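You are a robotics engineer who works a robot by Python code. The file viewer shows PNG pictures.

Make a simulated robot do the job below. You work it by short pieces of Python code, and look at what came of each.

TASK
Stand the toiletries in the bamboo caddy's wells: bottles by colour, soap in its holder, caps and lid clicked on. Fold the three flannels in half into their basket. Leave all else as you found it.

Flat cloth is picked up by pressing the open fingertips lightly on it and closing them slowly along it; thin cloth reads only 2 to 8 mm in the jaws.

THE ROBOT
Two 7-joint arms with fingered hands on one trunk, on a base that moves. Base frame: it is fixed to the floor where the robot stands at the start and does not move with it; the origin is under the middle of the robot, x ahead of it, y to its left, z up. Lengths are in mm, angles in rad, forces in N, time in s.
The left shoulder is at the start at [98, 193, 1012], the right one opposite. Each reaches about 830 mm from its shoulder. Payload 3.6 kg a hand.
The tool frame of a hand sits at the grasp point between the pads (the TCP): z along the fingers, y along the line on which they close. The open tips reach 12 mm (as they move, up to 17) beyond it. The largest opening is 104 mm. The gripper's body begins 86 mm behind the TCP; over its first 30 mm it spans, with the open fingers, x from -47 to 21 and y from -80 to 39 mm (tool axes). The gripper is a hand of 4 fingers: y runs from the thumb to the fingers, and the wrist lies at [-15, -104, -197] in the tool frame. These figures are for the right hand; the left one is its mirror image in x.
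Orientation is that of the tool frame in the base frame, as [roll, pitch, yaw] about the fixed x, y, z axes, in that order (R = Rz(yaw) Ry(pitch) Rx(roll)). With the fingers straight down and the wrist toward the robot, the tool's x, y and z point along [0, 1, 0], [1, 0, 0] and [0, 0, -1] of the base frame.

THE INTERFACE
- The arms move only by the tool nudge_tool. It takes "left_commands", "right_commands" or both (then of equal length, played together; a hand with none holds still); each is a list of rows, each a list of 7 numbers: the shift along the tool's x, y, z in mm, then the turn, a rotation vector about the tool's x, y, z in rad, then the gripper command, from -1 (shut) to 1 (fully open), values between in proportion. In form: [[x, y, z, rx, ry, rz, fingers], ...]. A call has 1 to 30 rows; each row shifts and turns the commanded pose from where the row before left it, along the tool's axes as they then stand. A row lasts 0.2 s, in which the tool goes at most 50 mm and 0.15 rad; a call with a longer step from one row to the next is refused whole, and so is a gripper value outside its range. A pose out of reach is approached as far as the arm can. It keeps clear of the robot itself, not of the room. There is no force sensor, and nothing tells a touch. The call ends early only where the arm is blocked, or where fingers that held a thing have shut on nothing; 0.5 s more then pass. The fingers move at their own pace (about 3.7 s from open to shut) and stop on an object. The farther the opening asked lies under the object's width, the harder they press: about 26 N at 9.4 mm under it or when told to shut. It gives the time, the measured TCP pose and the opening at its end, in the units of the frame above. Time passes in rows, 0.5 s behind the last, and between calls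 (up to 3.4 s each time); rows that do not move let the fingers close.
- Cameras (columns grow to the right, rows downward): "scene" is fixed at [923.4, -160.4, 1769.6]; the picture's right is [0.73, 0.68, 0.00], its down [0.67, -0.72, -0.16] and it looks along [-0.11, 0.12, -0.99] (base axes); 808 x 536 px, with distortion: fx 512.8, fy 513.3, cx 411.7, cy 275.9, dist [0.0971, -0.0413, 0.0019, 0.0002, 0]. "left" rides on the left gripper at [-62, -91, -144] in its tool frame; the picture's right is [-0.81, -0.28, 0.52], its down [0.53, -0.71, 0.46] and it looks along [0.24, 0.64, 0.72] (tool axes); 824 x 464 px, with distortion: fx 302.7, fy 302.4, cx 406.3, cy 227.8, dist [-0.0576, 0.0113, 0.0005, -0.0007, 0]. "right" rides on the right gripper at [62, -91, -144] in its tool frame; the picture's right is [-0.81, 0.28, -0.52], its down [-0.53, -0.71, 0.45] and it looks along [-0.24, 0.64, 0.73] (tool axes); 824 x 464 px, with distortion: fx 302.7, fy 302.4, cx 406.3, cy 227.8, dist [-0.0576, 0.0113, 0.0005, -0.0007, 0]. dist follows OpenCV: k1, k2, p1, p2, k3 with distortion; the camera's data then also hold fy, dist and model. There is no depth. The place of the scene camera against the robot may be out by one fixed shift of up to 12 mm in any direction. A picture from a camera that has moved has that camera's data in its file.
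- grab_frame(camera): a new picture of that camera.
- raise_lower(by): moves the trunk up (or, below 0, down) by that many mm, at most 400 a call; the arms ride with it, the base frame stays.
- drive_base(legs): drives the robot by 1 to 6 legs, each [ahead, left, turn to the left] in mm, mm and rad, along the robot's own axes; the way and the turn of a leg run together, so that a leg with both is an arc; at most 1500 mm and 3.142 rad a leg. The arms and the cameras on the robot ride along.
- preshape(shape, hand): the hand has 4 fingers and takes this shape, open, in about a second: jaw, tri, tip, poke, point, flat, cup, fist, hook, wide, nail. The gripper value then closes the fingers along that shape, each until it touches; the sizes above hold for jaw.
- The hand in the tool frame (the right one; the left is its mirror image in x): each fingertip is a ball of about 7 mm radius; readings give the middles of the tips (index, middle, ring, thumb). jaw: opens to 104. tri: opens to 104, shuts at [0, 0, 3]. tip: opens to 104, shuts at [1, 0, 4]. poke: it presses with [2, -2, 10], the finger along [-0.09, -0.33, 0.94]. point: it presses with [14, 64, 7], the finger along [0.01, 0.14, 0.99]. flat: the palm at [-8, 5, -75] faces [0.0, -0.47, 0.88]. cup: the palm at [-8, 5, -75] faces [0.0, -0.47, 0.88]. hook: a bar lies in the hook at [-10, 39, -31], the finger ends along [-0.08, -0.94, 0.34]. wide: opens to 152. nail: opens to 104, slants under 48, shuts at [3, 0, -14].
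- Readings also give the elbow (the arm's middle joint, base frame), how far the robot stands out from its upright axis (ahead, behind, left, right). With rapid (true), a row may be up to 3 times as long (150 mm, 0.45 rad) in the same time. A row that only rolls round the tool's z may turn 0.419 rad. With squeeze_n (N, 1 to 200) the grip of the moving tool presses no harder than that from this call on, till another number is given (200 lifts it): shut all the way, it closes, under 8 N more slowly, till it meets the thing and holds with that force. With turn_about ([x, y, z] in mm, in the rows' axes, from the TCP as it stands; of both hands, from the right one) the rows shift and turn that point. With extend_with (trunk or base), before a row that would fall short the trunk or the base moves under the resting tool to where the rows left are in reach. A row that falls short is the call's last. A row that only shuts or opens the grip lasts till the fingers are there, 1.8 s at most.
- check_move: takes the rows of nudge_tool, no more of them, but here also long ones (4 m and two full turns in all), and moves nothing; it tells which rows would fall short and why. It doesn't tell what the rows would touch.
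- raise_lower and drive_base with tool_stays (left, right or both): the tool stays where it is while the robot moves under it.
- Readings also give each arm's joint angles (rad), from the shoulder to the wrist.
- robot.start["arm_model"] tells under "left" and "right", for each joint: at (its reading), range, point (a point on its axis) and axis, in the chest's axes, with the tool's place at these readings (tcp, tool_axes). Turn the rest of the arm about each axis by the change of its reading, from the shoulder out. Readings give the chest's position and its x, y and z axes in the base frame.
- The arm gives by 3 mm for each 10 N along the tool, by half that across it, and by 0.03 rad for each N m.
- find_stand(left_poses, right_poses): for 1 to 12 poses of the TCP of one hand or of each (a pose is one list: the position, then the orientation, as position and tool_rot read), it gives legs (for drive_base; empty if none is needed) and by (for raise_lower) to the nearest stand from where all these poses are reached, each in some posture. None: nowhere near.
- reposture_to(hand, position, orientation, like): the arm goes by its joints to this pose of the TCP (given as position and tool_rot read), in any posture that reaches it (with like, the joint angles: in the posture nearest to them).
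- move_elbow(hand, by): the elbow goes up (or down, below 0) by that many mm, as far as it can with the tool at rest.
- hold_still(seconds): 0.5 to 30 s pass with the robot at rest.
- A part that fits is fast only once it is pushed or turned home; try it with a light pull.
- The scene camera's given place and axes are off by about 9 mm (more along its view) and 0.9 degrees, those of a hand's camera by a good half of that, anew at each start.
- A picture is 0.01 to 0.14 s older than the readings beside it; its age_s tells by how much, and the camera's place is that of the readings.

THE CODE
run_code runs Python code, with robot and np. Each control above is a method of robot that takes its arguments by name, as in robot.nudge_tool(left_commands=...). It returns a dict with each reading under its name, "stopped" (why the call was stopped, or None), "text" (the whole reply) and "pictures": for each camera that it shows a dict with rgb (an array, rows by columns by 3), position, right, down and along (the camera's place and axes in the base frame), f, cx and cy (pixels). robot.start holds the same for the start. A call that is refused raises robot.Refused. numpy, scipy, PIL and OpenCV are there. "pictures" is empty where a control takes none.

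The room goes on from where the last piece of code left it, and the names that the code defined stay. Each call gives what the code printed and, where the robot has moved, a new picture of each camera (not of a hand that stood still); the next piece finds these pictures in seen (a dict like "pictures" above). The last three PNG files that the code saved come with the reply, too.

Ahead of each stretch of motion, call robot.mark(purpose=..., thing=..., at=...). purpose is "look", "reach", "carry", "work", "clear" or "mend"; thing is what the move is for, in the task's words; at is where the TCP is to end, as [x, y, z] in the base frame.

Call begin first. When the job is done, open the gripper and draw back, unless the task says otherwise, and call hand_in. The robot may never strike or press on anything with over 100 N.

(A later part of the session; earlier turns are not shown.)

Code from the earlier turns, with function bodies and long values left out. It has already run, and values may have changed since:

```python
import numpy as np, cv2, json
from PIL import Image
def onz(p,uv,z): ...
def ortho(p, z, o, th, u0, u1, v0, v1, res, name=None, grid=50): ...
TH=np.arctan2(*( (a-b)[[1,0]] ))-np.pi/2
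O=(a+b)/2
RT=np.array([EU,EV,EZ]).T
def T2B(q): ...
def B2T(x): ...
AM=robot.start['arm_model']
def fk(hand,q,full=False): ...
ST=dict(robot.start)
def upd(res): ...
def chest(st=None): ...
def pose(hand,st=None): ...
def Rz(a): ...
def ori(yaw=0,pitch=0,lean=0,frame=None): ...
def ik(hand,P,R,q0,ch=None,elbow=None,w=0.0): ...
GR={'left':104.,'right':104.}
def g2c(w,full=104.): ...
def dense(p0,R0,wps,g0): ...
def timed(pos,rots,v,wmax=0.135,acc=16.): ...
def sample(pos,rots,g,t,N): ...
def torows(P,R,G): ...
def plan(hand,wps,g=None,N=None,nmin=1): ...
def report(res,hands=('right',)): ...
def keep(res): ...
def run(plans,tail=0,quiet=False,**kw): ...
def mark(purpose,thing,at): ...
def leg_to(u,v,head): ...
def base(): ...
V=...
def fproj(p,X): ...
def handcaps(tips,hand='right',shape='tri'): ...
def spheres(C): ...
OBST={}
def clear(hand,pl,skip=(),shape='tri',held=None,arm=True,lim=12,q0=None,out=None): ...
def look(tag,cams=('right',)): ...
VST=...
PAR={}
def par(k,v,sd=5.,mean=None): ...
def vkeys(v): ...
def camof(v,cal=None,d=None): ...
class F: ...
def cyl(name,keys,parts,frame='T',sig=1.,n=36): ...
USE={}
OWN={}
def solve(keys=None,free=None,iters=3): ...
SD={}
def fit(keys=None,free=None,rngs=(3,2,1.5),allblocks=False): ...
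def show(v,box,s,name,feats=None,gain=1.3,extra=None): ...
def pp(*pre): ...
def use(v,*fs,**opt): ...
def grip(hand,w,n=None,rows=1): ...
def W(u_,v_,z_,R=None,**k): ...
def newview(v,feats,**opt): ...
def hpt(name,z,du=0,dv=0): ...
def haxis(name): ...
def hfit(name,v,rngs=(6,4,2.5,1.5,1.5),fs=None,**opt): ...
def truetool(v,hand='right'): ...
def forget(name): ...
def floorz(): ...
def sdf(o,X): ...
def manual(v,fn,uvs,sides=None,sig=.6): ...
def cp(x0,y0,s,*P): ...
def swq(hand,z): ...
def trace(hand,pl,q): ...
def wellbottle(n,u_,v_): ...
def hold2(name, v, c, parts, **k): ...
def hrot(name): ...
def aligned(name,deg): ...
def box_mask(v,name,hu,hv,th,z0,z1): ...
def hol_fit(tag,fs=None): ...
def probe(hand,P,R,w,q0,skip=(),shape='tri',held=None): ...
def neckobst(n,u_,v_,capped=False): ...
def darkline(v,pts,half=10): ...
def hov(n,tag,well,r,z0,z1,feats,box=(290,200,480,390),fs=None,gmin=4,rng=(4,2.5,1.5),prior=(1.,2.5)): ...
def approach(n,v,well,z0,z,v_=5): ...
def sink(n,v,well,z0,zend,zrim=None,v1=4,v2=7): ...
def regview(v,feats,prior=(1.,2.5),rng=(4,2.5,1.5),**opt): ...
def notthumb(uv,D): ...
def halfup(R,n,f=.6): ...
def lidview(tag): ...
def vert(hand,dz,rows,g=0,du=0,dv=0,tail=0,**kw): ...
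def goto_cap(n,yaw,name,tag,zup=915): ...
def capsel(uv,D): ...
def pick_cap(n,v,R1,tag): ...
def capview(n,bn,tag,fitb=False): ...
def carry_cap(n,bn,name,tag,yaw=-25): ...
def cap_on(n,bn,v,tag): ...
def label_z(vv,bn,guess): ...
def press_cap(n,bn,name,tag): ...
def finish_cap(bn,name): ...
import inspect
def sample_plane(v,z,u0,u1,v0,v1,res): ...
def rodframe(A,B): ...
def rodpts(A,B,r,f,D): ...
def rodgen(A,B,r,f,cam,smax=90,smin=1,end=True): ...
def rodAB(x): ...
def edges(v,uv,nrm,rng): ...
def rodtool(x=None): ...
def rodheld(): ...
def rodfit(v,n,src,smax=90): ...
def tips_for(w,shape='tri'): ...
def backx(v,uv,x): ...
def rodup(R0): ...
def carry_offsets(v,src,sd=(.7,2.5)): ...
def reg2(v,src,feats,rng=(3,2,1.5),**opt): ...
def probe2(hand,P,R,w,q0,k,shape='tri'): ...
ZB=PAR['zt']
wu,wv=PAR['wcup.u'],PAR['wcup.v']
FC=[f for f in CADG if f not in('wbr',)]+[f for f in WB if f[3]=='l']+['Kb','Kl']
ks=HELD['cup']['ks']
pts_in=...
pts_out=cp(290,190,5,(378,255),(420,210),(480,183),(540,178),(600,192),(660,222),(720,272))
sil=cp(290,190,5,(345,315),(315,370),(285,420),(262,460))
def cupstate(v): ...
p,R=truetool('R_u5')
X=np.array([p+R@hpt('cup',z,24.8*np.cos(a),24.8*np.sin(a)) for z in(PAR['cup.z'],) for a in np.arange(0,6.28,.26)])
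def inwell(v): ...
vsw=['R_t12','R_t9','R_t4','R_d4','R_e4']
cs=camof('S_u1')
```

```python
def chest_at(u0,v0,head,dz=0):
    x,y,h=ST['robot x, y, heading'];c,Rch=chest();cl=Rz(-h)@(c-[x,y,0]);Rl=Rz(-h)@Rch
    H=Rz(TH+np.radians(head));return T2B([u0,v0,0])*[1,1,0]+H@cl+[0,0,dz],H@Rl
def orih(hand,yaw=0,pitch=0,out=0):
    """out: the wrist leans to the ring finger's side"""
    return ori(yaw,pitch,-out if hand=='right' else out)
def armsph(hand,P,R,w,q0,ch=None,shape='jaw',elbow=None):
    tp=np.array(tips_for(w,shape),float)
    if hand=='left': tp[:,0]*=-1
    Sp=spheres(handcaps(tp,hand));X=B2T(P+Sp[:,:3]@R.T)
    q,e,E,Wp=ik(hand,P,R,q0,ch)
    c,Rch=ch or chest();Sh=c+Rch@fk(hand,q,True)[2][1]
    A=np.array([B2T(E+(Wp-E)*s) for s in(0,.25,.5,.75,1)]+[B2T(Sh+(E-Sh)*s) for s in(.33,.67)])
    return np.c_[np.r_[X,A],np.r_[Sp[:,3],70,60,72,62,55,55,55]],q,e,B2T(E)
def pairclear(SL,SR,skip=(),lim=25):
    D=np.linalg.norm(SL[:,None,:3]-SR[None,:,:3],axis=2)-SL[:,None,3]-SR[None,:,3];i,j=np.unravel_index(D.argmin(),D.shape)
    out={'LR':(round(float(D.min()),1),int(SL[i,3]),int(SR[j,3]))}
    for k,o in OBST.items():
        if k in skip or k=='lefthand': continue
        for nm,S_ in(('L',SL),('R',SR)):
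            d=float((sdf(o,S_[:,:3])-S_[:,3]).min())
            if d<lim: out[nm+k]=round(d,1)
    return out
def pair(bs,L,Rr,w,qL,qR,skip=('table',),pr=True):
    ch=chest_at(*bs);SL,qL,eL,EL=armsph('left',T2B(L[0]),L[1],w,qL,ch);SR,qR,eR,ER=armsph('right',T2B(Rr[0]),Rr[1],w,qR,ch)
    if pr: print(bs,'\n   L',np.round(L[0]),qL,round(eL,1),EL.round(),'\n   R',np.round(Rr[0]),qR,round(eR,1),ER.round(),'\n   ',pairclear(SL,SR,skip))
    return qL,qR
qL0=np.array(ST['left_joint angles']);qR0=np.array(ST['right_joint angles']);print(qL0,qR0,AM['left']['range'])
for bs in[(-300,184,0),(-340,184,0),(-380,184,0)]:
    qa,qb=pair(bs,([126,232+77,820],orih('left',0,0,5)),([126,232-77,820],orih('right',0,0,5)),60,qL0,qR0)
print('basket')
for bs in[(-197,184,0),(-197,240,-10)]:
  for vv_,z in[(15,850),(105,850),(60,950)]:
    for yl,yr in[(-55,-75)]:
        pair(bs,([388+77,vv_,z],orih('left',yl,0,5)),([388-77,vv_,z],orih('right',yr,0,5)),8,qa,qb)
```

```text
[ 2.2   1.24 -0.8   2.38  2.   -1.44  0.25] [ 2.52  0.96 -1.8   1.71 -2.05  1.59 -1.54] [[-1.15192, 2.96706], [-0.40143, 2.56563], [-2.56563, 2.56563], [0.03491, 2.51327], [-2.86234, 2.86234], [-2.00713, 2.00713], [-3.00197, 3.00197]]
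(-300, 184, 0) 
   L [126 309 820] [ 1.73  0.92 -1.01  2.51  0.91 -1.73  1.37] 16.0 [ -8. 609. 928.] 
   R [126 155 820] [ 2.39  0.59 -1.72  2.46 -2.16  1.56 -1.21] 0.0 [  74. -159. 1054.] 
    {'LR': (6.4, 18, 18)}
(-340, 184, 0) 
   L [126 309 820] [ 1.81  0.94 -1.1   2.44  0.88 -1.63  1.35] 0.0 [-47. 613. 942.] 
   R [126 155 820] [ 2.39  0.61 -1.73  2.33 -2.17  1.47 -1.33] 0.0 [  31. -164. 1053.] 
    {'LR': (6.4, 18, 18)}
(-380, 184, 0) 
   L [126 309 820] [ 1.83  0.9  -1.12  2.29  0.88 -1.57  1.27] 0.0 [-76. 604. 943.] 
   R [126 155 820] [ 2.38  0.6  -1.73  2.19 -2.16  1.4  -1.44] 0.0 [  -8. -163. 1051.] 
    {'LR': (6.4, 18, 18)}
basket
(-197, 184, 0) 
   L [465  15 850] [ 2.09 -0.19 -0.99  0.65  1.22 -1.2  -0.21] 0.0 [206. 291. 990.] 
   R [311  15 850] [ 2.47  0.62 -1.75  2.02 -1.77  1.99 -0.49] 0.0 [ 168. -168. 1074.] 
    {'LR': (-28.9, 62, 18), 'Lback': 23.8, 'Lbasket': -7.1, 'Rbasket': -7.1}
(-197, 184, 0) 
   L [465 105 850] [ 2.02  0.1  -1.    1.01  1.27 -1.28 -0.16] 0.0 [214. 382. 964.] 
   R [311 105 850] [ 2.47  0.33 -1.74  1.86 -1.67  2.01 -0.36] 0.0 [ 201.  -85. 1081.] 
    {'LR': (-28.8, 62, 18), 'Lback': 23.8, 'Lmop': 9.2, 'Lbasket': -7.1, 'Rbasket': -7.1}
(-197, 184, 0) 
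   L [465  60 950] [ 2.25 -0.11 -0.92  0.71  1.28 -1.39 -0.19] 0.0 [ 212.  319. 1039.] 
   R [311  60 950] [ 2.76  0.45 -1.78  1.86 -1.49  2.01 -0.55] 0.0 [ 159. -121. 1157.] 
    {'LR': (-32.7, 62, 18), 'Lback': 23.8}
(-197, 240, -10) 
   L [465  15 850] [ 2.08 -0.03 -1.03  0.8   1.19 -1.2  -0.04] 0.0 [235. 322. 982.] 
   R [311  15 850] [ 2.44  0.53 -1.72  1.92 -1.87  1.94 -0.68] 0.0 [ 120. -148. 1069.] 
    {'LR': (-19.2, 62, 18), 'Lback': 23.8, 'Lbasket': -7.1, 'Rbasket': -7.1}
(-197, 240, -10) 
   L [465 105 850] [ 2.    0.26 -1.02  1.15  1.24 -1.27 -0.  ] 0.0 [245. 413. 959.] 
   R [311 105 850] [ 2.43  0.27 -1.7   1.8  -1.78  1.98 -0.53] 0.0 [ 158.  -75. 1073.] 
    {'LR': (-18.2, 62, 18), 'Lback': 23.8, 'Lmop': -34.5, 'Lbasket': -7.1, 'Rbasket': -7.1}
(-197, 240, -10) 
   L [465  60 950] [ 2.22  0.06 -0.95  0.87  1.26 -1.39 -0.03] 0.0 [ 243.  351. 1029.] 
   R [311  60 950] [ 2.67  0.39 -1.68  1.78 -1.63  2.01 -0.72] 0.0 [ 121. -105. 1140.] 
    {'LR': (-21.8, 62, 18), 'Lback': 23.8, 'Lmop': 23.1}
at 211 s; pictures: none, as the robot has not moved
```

```python
import itertools,time
t0=time.time();bs=(-190,184,0);ch=chest_at(*bs);HS=80
resL={};resR={}
pts=[(15,852),(105,852),(60,950)]
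for yl,ol,pl_ in itertools.product((-60,-70,-80,-90),(-10,0,10),(0,12)):
    resL[(yl,ol,pl_)]=[armsph('left',T2B([385+HS,v_,z]),orih('left',yl,pl_,ol),8,qa,ch) for v_,z in pts]
for yr,o_,pr_ in itertools.product((-45,-55,-65,-75,-85),(5,15,25),(0,-12)):
    resR[(yr,o_,pr_)]=[armsph('right',T2B([385-HS,v_,z]),orih('right',yr,pr_,o_),8,qb,ch) for v_,z in pts]
out=[]
for kl,L in resL.items():
    eL=max(x[2] for x in L)
    envL=min(float((sdf(OBST[k],x[0][:,:3])-x[0][:,3]).min()) for x in L for k in('mop','back'))
    for kr,Rr in resR.items():
        eR=max(x[2] for x in Rr)
        d=[(np.linalg.norm(a[0][:,None,:3]-b_[0][None,:,:3],axis=2)-a[0][:,None,3]-b_[0][None,:,3]).min() for a,b_ in zip(L,Rr)]
        cost=(kl[0]+90)**2+(kr[0]+90)**2+.7*((kl[1]-5)**2+(kr[1]-5)**2)+.3*(kl[2]**2+kr[2]**2)
        if min(d)>15 and eL<1 and eR<1: out.append((round(cost),kl,kr,np.round(d),round(envL),[round(x[1][3],2) for x in L],[round(x[1][5],2) for x in Rr],[x[3][2].round() for x in Rr]))
for o in sorted(out,key=lambda x:x[0])[:14]: print(o)
print(time.time()-t0)
```

```text
(229, (-80, 0, 12), (-85, 5, -12), array([34., 34., 34.]), 4, [np.float64(0.68), np.float64(0.97), np.float64(0.74)], [np.float64(1.88), np.float64(1.87), np.float64(1.97)], [np.float64(1078.0), np.float64(1088.0), np.float64(1142.0)])
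(256, (-80, 0, 12), (-85, 15, 0), array([25., 25., 26.]), 4, [np.float64(0.68), np.float64(0.97), np.float64(0.74)], [np.float64(2.01), np.float64(2.01), np.float64(2.01)], [np.float64(1080.0), np.float64(1090.0), np.float64(1164.0)])
(269, (-90, -10, 12), (-85, 5, -12), array([38., 37., 39.]), 2, [np.float64(0.74), np.float64(1.01), np.float64(0.8)], [np.float64(1.88), np.float64(1.87), np.float64(1.97)], [np.float64(1078.0), np.float64(1088.0), np.float64(1142.0)])
(296, (-90, -10, 0), (-85, 15, -12), array([19., 22., 19.]), 14, [np.float64(0.55), np.float64(0.95), np.float64(0.61)], [np.float64(1.87), np.float64(1.88), np.float64(1.93)], [np.float64(1067.0), np.float64(1079.0), np.float64(1139.0)])
(296, (-90, -10, 12), (-85, 15, 0), array([24., 23., 25.]), 2, [np.float64(0.74), np.float64(1.01), np.float64(0.8)], [np.float64(2.01), np.float64(2.01), np.float64(2.01)], [np.float64(1080.0), np.float64(1090.0), np.float64(1164.0)])
(299, (-80, 0, 12), (-85, 15, -12), array([53., 53., 53.]), 4, [np.float64(0.68), np.float64(0.97), np.float64(0.74)], [np.float64(1.87), np.float64(1.88), np.float64(1.93)], [np.float64(1067.0), np.float64(1079.0), np.float64(1139.0)])
(339, (-90, -10, 12), (-85, 15, -12), array([56., 55., 58.]), 2, [np.float64(0.74), np.float64(1.01), np.float64(0.8)], [np.float64(1.87), np.float64(1.88), np.float64(1.93)], [np.float64(1067.0), np.float64(1079.0), np.float64(1139.0)])
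(369, (-80, -10, 12), (-85, 5, -12), array([25., 25., 25.]), -10, [np.float64(0.95), np.float64(1.18), np.float64(1.0)], [np.float64(1.88), np.float64(1.87), np.float64(1.97)], [np.float64(1078.0), np.float64(1088.0), np.float64(1142.0)])
(429, (-80, 0, 12), (-75, 5, -12), array([34., 34., 34.]), 4, [np.float64(0.68), np.float64(0.97), np.float64(0.74)], [np.float64(1.85), np.float64(1.85), np.float64(1.95)], [np.float64(1074.0), np.float64(1084.0), np.float64(1136.0)])
(439, (-80, -10, 12), (-85, 15, -12), array([47., 47., 47.]), -10, [np.float64(0.95), np.float64(1.18), np.float64(1.0)], [np.float64(1.87), np.float64(1.88), np.float64(1.93)], [np.float64(1067.0), np.float64(1079.0), np.float64(1139.0)])
(456, (-80, 0, 12), (-75, 15, 0), array([29., 28., 32.]), 4, [np.float64(0.68), np.float64(0.97), np.float64(0.74)], [np.float64(2.0), np.float64(2.01), np.float64(2.01)], [np.float64(1065.0), np.float64(1079.0), np.float64(1149.0)])
(466, (-80, 0, 12), (-85, 25, 0), array([36., 36., 40.]), 4, [np.float64(0.68), np.float64(0.97), np.float64(0.74)], [np.float64(2.01), np.float64(2.01), np.float64(2.01)], [np.float64(1076.0), np.float64(1089.0), np.float64(1159.0)])
(469, (-90, -10, 12), (-75, 5, -12), array([37., 36., 38.]), 2, [np.float64(0.74), np.float64(1.01), np.float64(0.8)], [np.float64(1.85), np.float64(1.85), np.float64(1.95)], [np.float64(1074.0), np.float64(1084.0), np.float64(1136.0)])
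(496, (-90, -10, 0), (-75, 15, -12), array([24., 30., 25.]), 14, [np.float64(0.55), np.float64(0.95), np.float64(0.61)], [np.float64(1.81), np.float64(1.85), np.float64(1.9)], [np.float64(1062.0), np.float64(1073.0), np.float64(1130.0)])
24.717484712600708
at 211 s; pictures: none, as the robot has not moved
```

```python
o=look('f0',('left',));vkeys('L_f0')
ortho(camof('L_f0'),809,O,TH,-10,270,90,370,.28,'a.png',grid=50)
ortho(camof('R_u2'),809,O,TH,150,270,190,370,.16,'b.png',grid=50)
Image.fromarray(cv2.resize(V['R_e2'][1]['rgb'][320:464,0:200],None,fx=6,fy=6,interpolation=cv2.INTER_CUBIC)).save('c.png')
print([(k,round(PAR[k],2),round(SD.get(k,0),2)) for k in PAR if k.startswith(('left.','right.','scene.'))])
```

```text
[('scene.0', np.float64(-9.71), np.float64(1.87)), ('scene.1', np.float64(-0.95), np.float64(1.66)), ('scene.2', np.float64(17.18), np.float64(0.92)), ('scene.3', np.float64(-13.34), np.float64(1.59)), ('scene.4', np.float64(1.09), np.float64(2.02)), ('scene.5', np.float64(-0.31), np.float64(0.81)), ('left.0', np.float64(-4.62), np.float64(0.68)), ('left.1', np.float64(2.5), np.float64(0.62)), ('left.2', np.float64(4.81), np.float64(0.8)), ('left.3', np.float64(1.65), np.float64(1.02)), ('left.4', np.float64(6.72), np.float64(1.21)), ('left.5', np.float64(0.21), np.float64(0.96)), ('right.0', np.float64(2.67), np.float64(0.19)), ('right.1', np.float64(3.44), np.float64(0.19)), ('right.2', np.float64(4.69), np.float64(0.49)), ('right.3', np.float64(6.81), np.float64(0.63)), ('right.4', np.float64(-11.27), np.float64(0.61)), ('right.5', np.float64(-4.9), np.float64(0.65))]
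at 211 s; pictures: a.png, b.png, c.png
```

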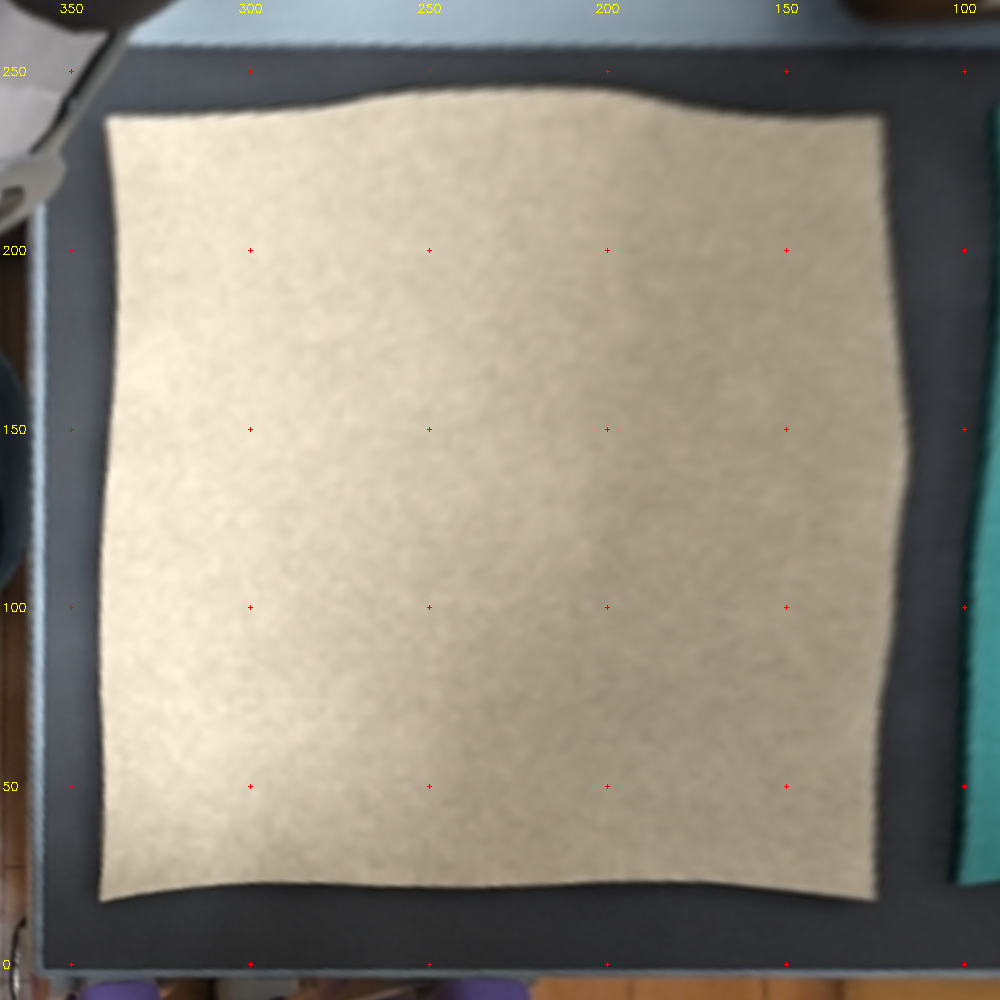

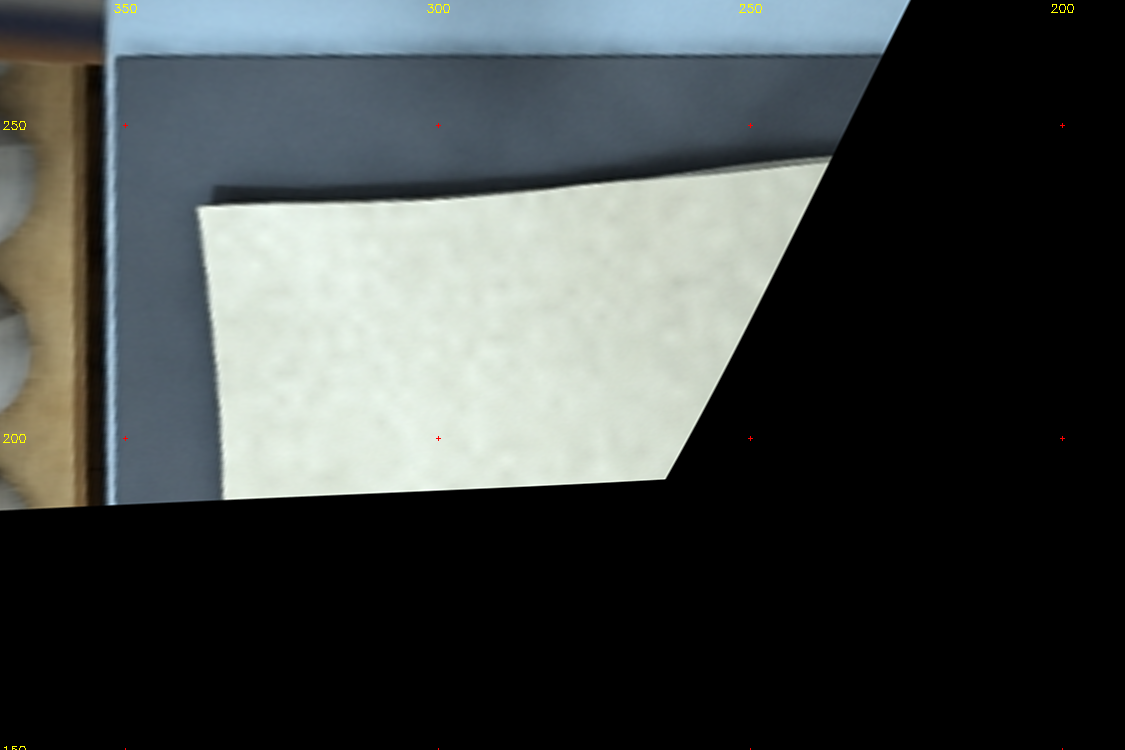

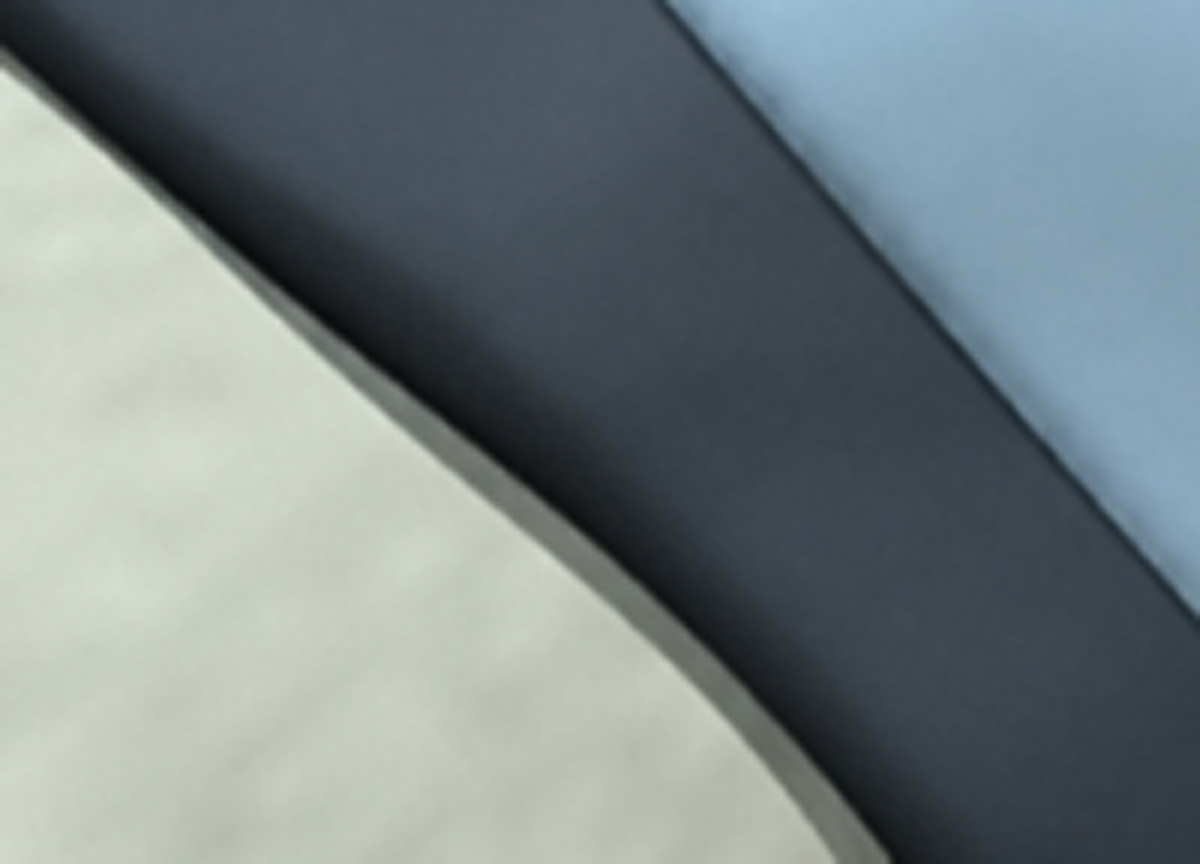

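```python
p,R=pose('right');c=B2T(p)
mark('clear','beaker',T2B([c[0],c[1],918]))
pl=plan('right',[W(c[0]-.5,c[1]+.5,918,R,v=18)],g=60);clear('right',pl,lim=15)
run({'right':pl})
mark('reach','cream flannel',T2B([127,157,820]))
lg=leg_to(-360,184,0);print(lg)
res=upd(robot.drive_base(legs=[lg]));keep(res);report(res,('left','right'));print(base())
res=upd(robot.preshape(shape='jaw',hand='right'));GR['right']=104
look('f1',('left','right','scene'));print(ST['left_grip_width'],ST['left_fingertips'],ST['right_fingertips'])
```

```text
clear {'cup': (-3.2, 0)} rows 4 ikerr 0.0 elbow [ 101. -244. 1082.] q [ 2.59  0.95 -1.76  1.67 -2.    1.66 -1.6 ]
right rows 4 err [-0.1   0.11 -0.1 ] [ 0.  0. -0.]
t 212.3 stopped: None
right T [ 414.6 -148.2  917.9] w 60.7 elbowT [ 101. -244. 1084.] q [2.606, 0.944, -1.782, 1.67, -1.995, 1.649, -1.6]
   tips [[8.4, 36.7, 4.1], [-9.1, 37.1, 3.1], [-26.1, -5.8, -55.7], [0.3, -38.5, 2.9]]
   TEXT ["right joints allow a turn about the tool's z of: [1.571, -1.047]"]
[-162.6140814158169, 0.8173907572415297, -0.00779045051688293]
t 214.0 stopped: None
left T [ -4.3 338.6 985.3] w 103.7 elbowT [-138.  664. 1031.] q [2.203, 1.243, -0.798, 2.382, 1.998, -1.442, 0.246]
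   tips [[-5.2, 58.4, 2.7], [11.3, 59.1, 4.2], [27.9, 60.6, 0.0], [0.2, -59.2, 1.6]]
right T [ 250.8 -152.1  918. ] w 60.7 elbowT [ -63. -246. 1084.] q [2.606, 0.946, -1.782, 1.67, -1.995, 1.648, -1.6]
   tips [[8.4, 36.7, 4.1], [-9.1, 37.1, 3.1], [-26.1, -5.8, -55.7], [0.3, -38.5, 2.9]]
(array([-357.9,  183.5]), np.float64(0.05))
103.7 [[-5.2, 58.4, 2.7], [11.3, 59.1, 4.2], [27.9, 60.6, 0.0], [0.2, -59.2, 1.6]] [[5.8, 57.8, 3.4], [-11.0, 58.2, 4.1], [-27.7, 50.5, 2.2], [0.4, -59.9, 1.3]]
at 215 s; pictures: scene, right, left
```

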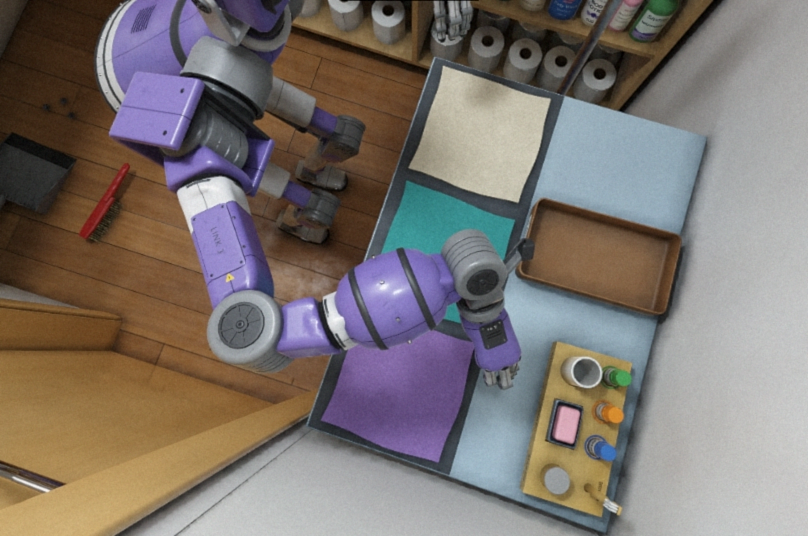

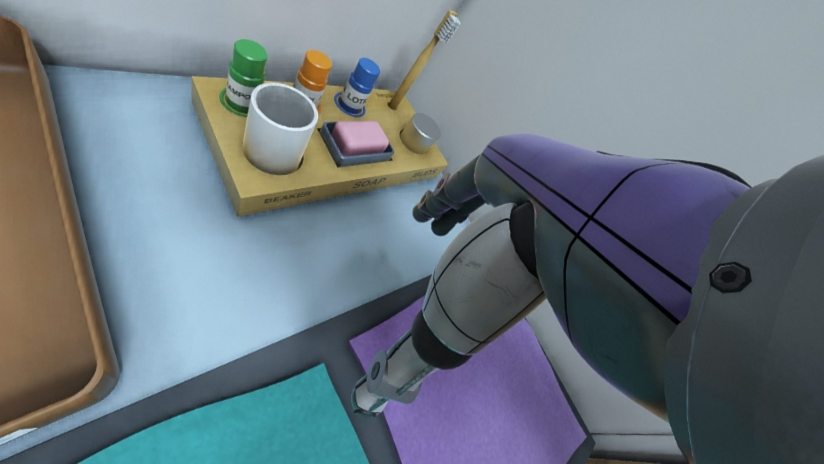

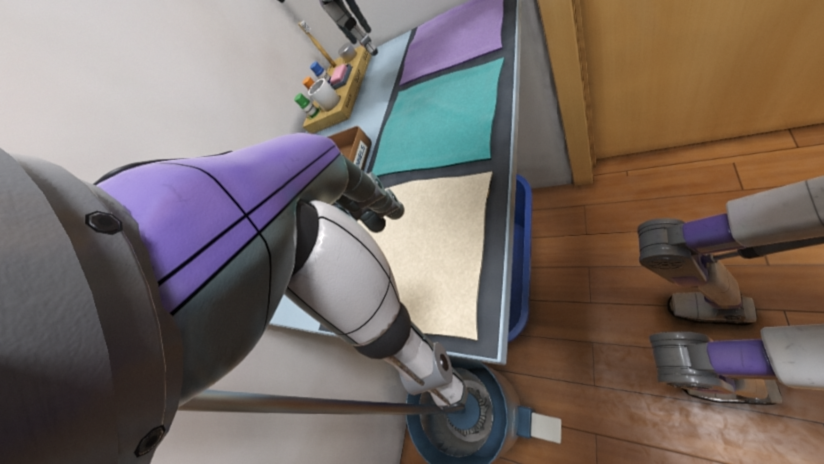

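```python
OBST.pop('lefthand',None)
regview('R_f1',['cad','mat','tab','bas','wgR','woR','wbR','Kb','Kl'],prior=(3.,3.),rng=(7,4,2.5,1.5))
def regL(v,feats,prior=(3.,3.),rng=(5,3,2,1.5)):
    newview(v,feats);vkeys(v)
    for i in range(6): par(f'{v}:{i}',0,prior[i//3])
    fit([k for k in USE if k[0]==v],free=lambda k:k.startswith(v+':'),rngs=rng)
    print(v,'told-fit',((pose(V[v][0],VST[v])[0]-truetool(v)[0])@RT).round(2),[round(PAR[k],1) for k in vkeys(v)])
regL('L_f1',['mat','tab','cad'])
def plan2(wL,wR,gL=None,gR=None,N=None):
    a=plan('left',wL,g=gL);b_=plan('right',wR,g=gR);N=N or max(len(a[0]),len(b_[0]))-1
    return plan('left',wL,g=gL,N=N),plan('right',wR,g=gR,N=N)
def clear2(pL,pR,skip=('table',),ch=None,q0=None,lim=20,step=1,verbose=False):
    qL,qR=q0 or (np.array(ST['left_joint angles']),np.array(ST['right_joint angles']));best={};em=[0,0]
    for i in list(range(0,len(pL[0])-1,step))+[len(pL[0])-1]:
        SL,qL,eL,EL=armsph('left',pL[0][i],pL[1][i],max(pL[2][i],6),qL,ch);SR,qR,eR,ER=armsph('right',pR[0][i],pR[1][i],max(pR[2][i],6),qR,ch)
        em=[max(em[0],eL),max(em[1],eR)]
        for k,v in pairclear(SL,SR,skip,lim).items():
            d=v[0] if k=='LR' else v
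            if d<best.get(k,(1e9,))[0]: best[k]=(d,i)
        if verbose: print(i,B2T(pL[0][i]).round(),qL,EL.round(),'|',B2T(pR[0][i]).round(),qR,ER.round())
    print('rows',len(pL[0])-1,'clear',best,'ikerr',np.round(em,1),'\n  qL',qL,EL.round(),'qR',qR,ER.round());return qL,qR
def check2(pL,pR): print(robot.check_move(left_commands=torows(*pL),right_commands=torows(*pR))['text'].split('fingertips')[0][:900])
HS=76;fc=np.array([126.5,232.3]);RL0=orih('left',0,0,6);RR0=orih('right',0,0,6)
pL,pR=plan2([W(fc[0]-15,fc[1]+HS+15,880,RL0,b=30,g=46),W(fc[0],fc[1]+HS,836,RL0,v=20,g=46)],[W(fc[0]+15,fc[1]-HS-45,875,RR0,b=30,g=46),W(fc[0],fc[1]-HS,836,RR0,v=20,g=46)],104,104)
clear2(pL,pR);check2(pL,pR)
```

```text
R_f1 told-fit [ 0.7  -0.91 -0.53]
L_f1 told-fit [-4.92  1.02  3.18] [np.float64(4.7), np.float64(2.1), np.float64(-3.3), np.float64(-2.4), np.float64(-1.4), np.float64(-5.9)]
rows 12 clear {'LR': (10.2, 12)} ikerr [0. 0.] 
  qL [ 1.96  0.95 -1.21  2.36  0.96 -1.54  1.35] [-61. 615. 970.] qR [ 2.44  0.62 -1.73  2.26 -2.11  1.41 -1.38] [   9. -166. 1067.]
every row is in reach
left
at 215 s; pictures: scene
```

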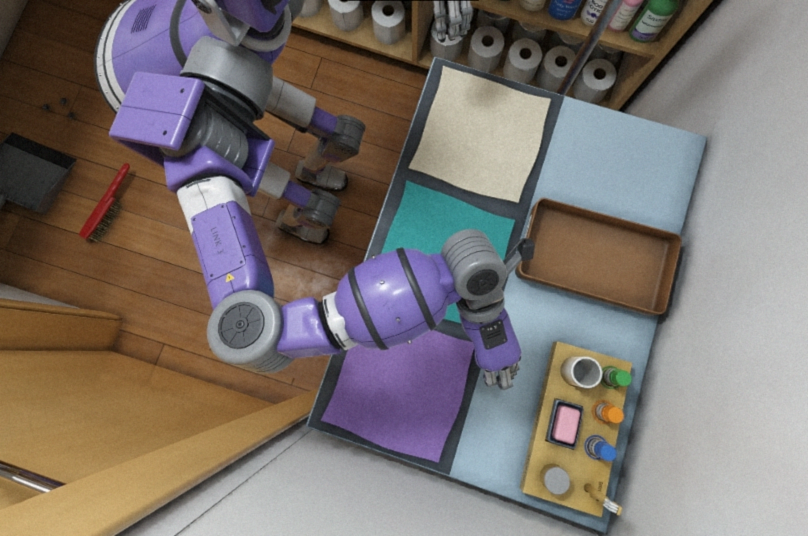

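```python
run({'left':pL,'right':pR},tail=1)
look('f2',('left','right','scene'))
regL('R_f2',['mat','tab','bas'],prior=(1.5,2.5));regL('L_f2',['mat','tab','bas'],prior=(2,3))
for h in('left','right'):
    p,R=pose(h);print(h,B2T(p+np.array(ST[h+'_fingertips'])@R.T))
show('L_f2',(0,0,824,464),1,'a.png');show('R_f2',(0,0,824,464),1,'b.png')
```

```text
left rows 13 err [ 0.34  0.39 -0.4 ] [-0.02  0.09 -0.18]
right rows 13 err [ 1.25 -0.34 -0.2 ] [-0.21 -0.02 -0.17]
t 218.6 stopped: None
left T [126.8 308.7 835.6] w 45.1 elbowT [-61. 616. 973.] q [1.974, 0.958, -1.222, 2.36, 0.963, -1.534, 1.353]
   tips [[-5.9, 30.2, 3.9], [10.3, 30.4, 3.5], [27.5, 31.0, -0.3], [-0.2, -31.7, 2.7]]
right T [127.7 156.  835.8] w 46.2 elbowT [   9. -165. 1067.] q [2.442, 0.613, -1.733, 2.257, -2.114, 1.412, -1.381]
   tips [[6.0, 30.7, 3.5], [-11.5, 30.3, 3.7], [-27.0, 31.3, -0.4], [0.2, -31.4, 3.4]]
   TEXT ["left joints allow a turn about the tool's z of: [4.189, -1.745]", "right joints allow a turn about the tool's z of: [5.061, -1.047]"]
R_f2 told-fit [-0.44  2.06  0.36] [np.float64(1.3), np.float64(-1.6), np.float64(-0.1), np.float64(0.6), np.float64(2.4), np.float64(0.5)]
L_f2 told-fit [-0.8   0.84  0.07] [np.float64(0.6), np.float64(-0.4), np.float64(-0.4), np.float64(-0.4), np.float64(-3.5), np.float64(-3.1)]
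left [[157.01 302.32 832.29]
 [157.26 318.47 830.99]
 [157.92 335.97 832.97]
 [ 95.13 308.31 832.99]]
right [[158.47 162.19 832.94]
 [158.02 144.8  830.97]
 [158.97 128.97 833.49]
 [ 96.35 156.6  832.42]]
at 219 s; pictures: scene, right, left, a.png, b.png
```

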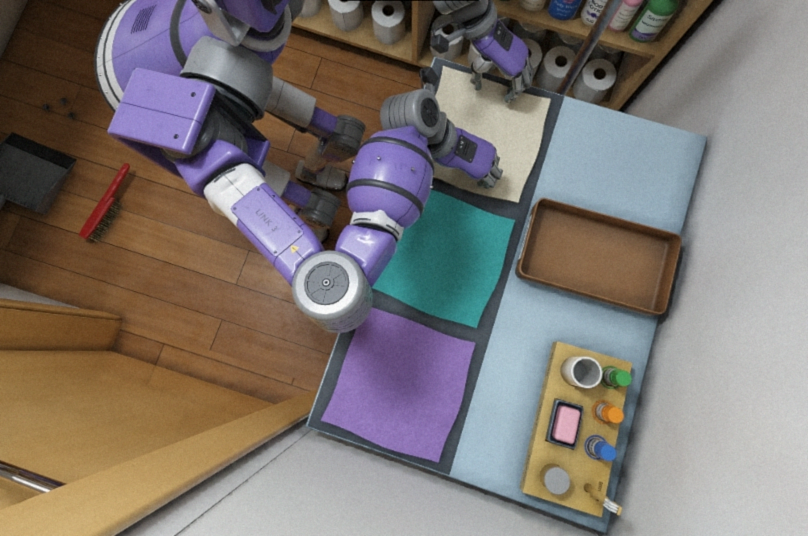

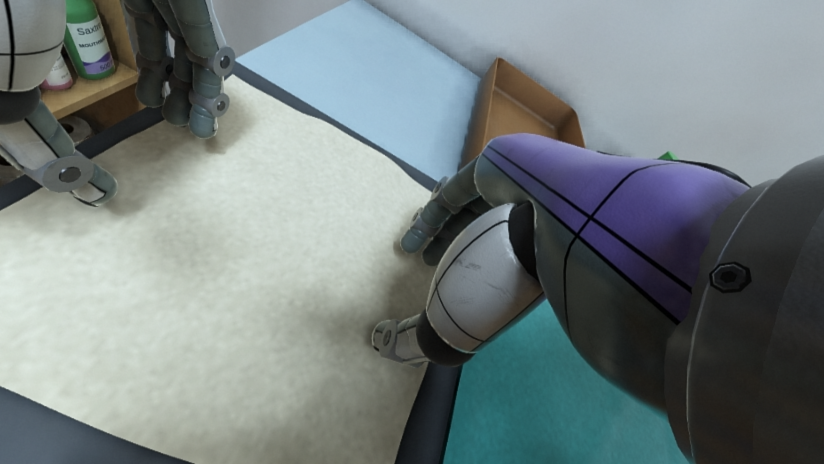

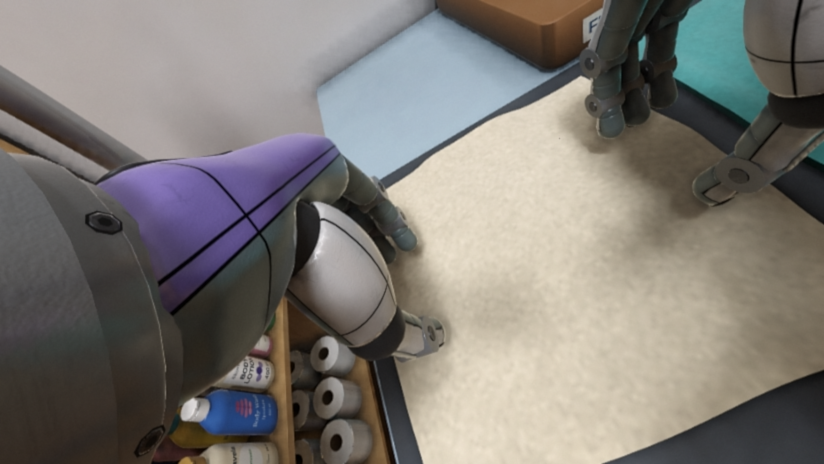

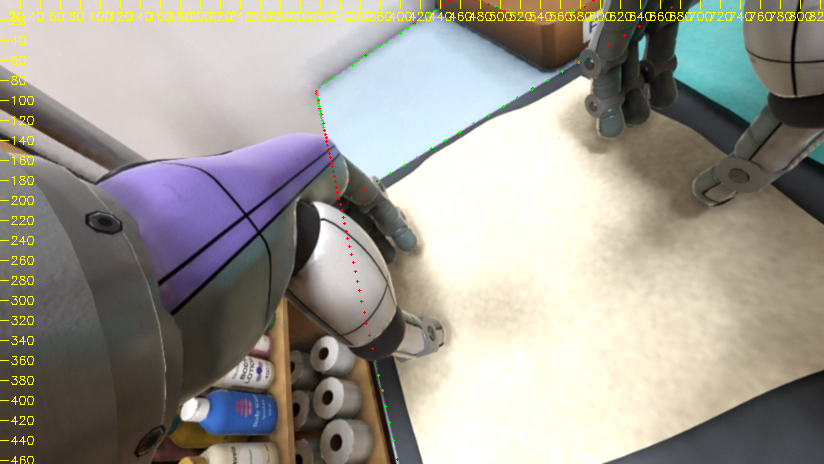

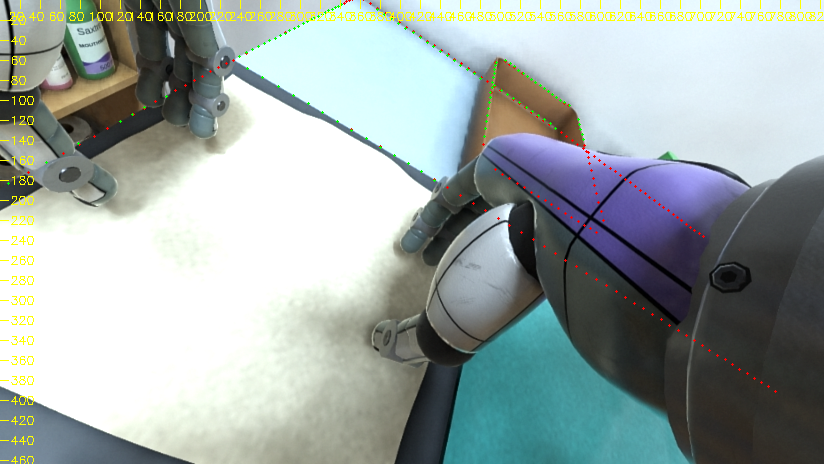

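```python
def vert2(dz,rows,g,dL=(0,0),dR=(0,0),rot=(0,0,0),tail=0,dzR=None,**kw):
    cm={};p0={}
    for h,d2 in(('left',dL),('right',dR)):
        p,R=pose(h);p0[h]=p.copy();z=dzR if(h=='right' and dzR is not None) else dz
        d=(RT@np.array([d2[0],d2[1],z],float))@R/rows
        cm[h+'_commands']=[[*map(float,d),*[r/rows for r in rot],g2c(g)]]*rows+[[0,0,0,0,0,0,g2c(g)]]*tail;GR[h]=g
    res=upd(robot.nudge_tool(**cm,**kw));keep(res)
    for h in p0:
        p,R=pose(h);tp=B2T(p+np.array(ST[h+'_fingertips'])@R.T)
        print(h,'asked',dzR if(h=='right' and dzR is not None) else dz,'went',((p-p0[h])@RT).round(1),'TCP',B2T(p).round(1),'tips z',tp[:,2].round(1),'w',ST[h+'_grip_width'],res['stopped'])
vert2(-14,3,46,rot=(-.012,0,0),dR=(-.7,1))
vert2(-3.5,2,46)
```

```text
left asked -14 went [  0.3  -0.  -13.4] TCP [127.2 308.7 822.2] tips z [819.1 817.8 819.9 819.4] w 45.1 None
right asked -14 went [ -1.    0.9 -14.2] TCP [126.7 156.9 821.6] tips z [819.  817.  819.5 818. ] w 46.2 None
left asked -3.5 went [ 0.   0.  -3.4] TCP [127.2 308.7 818.8] tips z [815.7 814.5 816.5 815.9] w 45.1 None
right asked -3.5 went [ 0.  0. -3.] TCP [126.7 156.9 818.6] tips z [816.  814.  816.5 815. ] w 46.2 None
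at 220 s; pictures: scene, right, left
```

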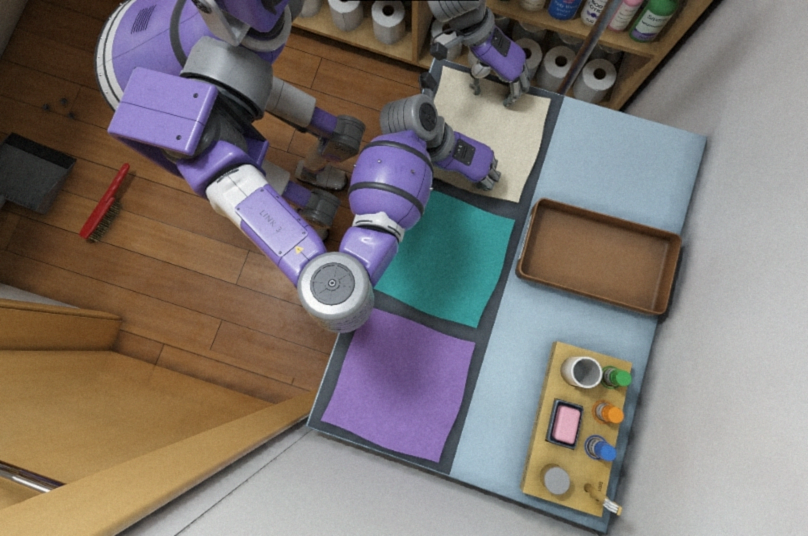

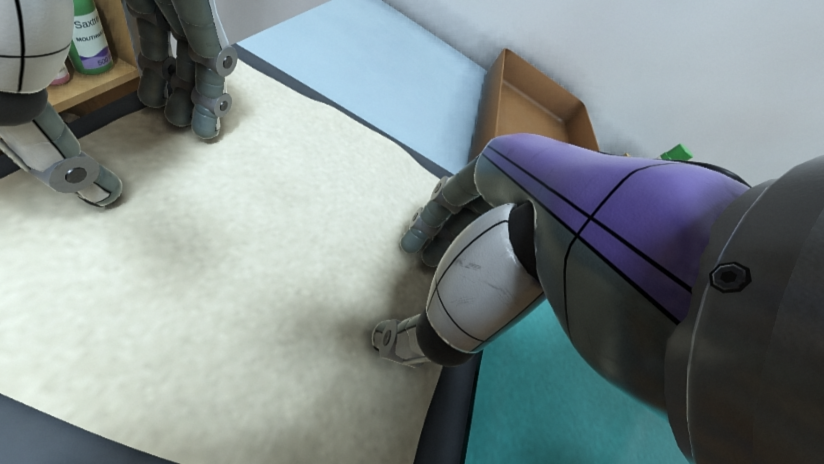

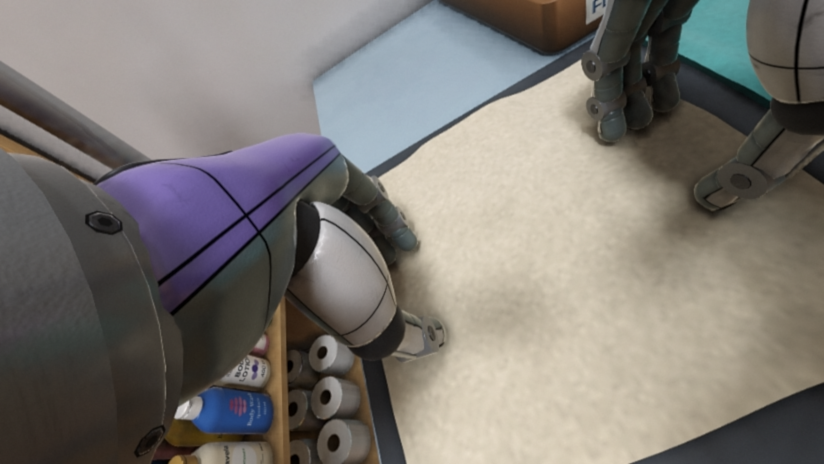

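```python
vert2(-3.5,2,46)
look('f3',('left','right'))
a_=[cv2.resize(V['R_f3'][1]['rgb'][60:260,20:280],None,fx=4,fy=4,interpolation=cv2.INTER_CUBIC),cv2.resize(V['L_f3'][1]['rgb'][60:260,544:804],None,fx=4,fy=4,interpolation=cv2.INTER_CUBIC)];Image.fromarray(np.concatenate(a_,0)).save('a.png')
```

```text
left asked -3.5 went [ 0.2  0.  -1.9] TCP [127.4 308.7 816.9] tips z [813.9 812.6 814.7 814. ] w 45.2 None
right asked -3.5 went [ 0.3 -0.  -1.8] TCP [127.  156.8 816.8] tips z [814.3 812.7 814.6 813.1] w 46.4 None
at 221 s; pictures: scene, a.png
```

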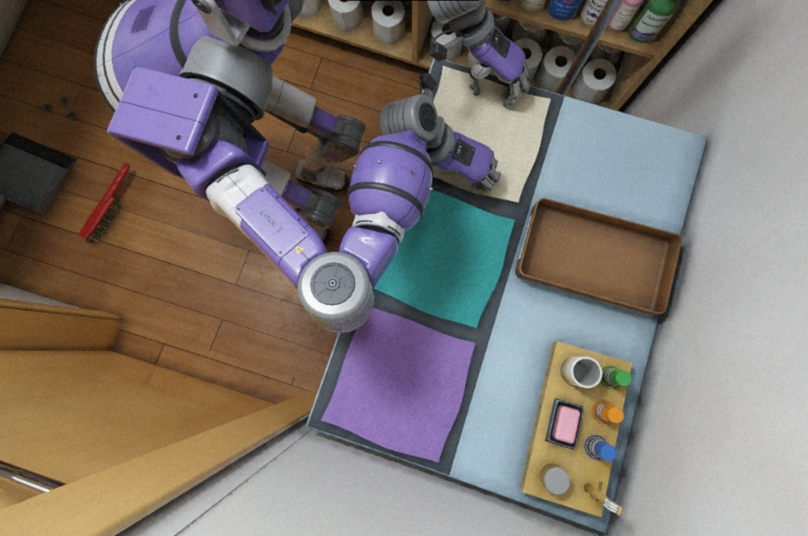

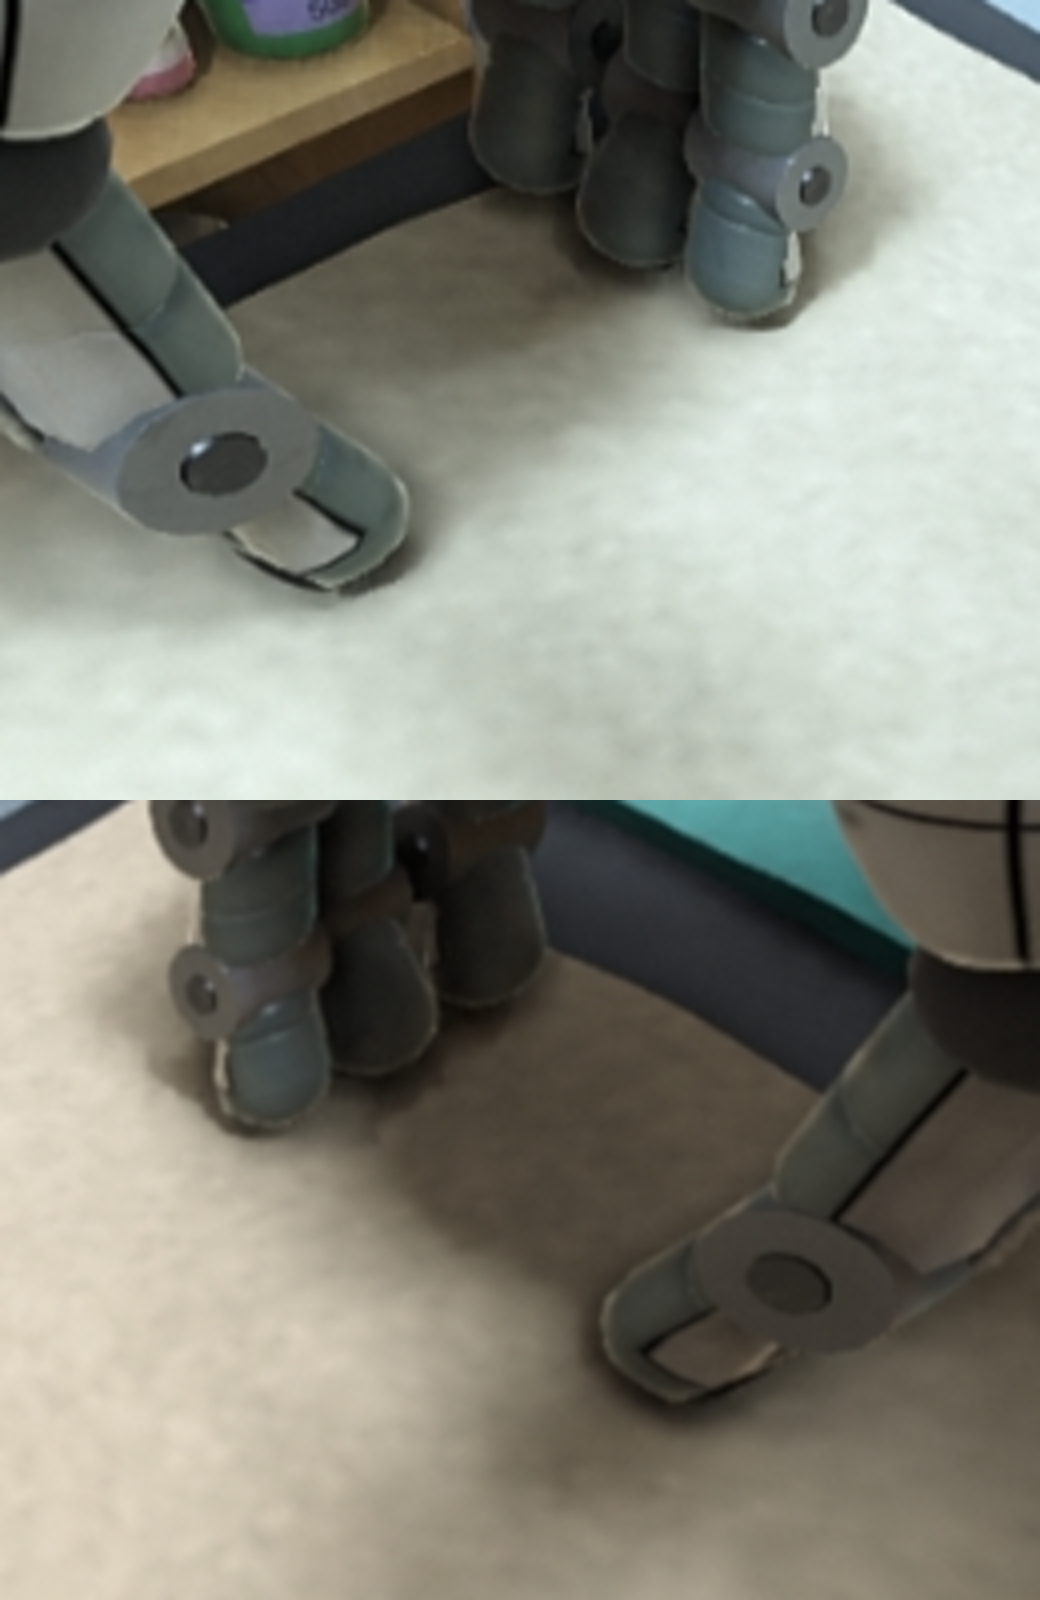

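```python
def close2(ws,n=20):
    rows=[[0,0,0,0,0,0,g2c(w)] for w in ws]
    res=upd(robot.nudge_tool(left_commands=rows,right_commands=rows,squeeze_n=n));keep(res);GR['left']=GR['right']=ws[-1];report(res,('left','right'))
def both(tag,box=(20,40,300,280),s=3):
    look(tag,('left','right','scene'));x0,y0,x1,y1=box
    a_=[cv2.resize(V['R_'+tag][1]['rgb'][y0:y1,x0:x1],None,fx=s,fy=s,interpolation=cv2.INTER_CUBIC),cv2.resize(V['L_'+tag][1]['rgb'][y0:y1,824-x1:824-x0],None,fx=s,fy=s,interpolation=cv2.INTER_CUBIC)];Image.fromarray(np.concatenate(a_,0)).save('a.png')
close2(np.arange(42,17,-4.));both('f4')
```

```text
t 223.4 stopped: None
left T [127.7 308.5 816.4] w 15.1 elbowT [-63. 616. 963.] q [1.925, 0.96, -1.25, 2.367, 0.885, -1.513, 1.372]
   tips [[-7.0, 9.8, 3.1], [10.8, 15.1, 3.3], [27.3, 11.1, 0.4], [-1.6, -5.8, 0.3]]
right T [127.4 156.9 816.7] w 16.3 elbowT [  12. -164. 1055.] q [2.398, 0.607, -1.765, 2.269, -2.196, 1.407, -1.347]
   tips [[6.2, 10.5, 2.7], [-10.4, 14.9, 2.8], [-26.9, 11.0, -0.1], [1.2, -4.0, -0.7]]
   TEXT ["left joints allow a turn about the tool's z of: [4.189, -1.571]", "right joints allow a turn about the tool's z of: [5.061, -1.047]"]
at 224 s; pictures: scene, right, left, a.png
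```

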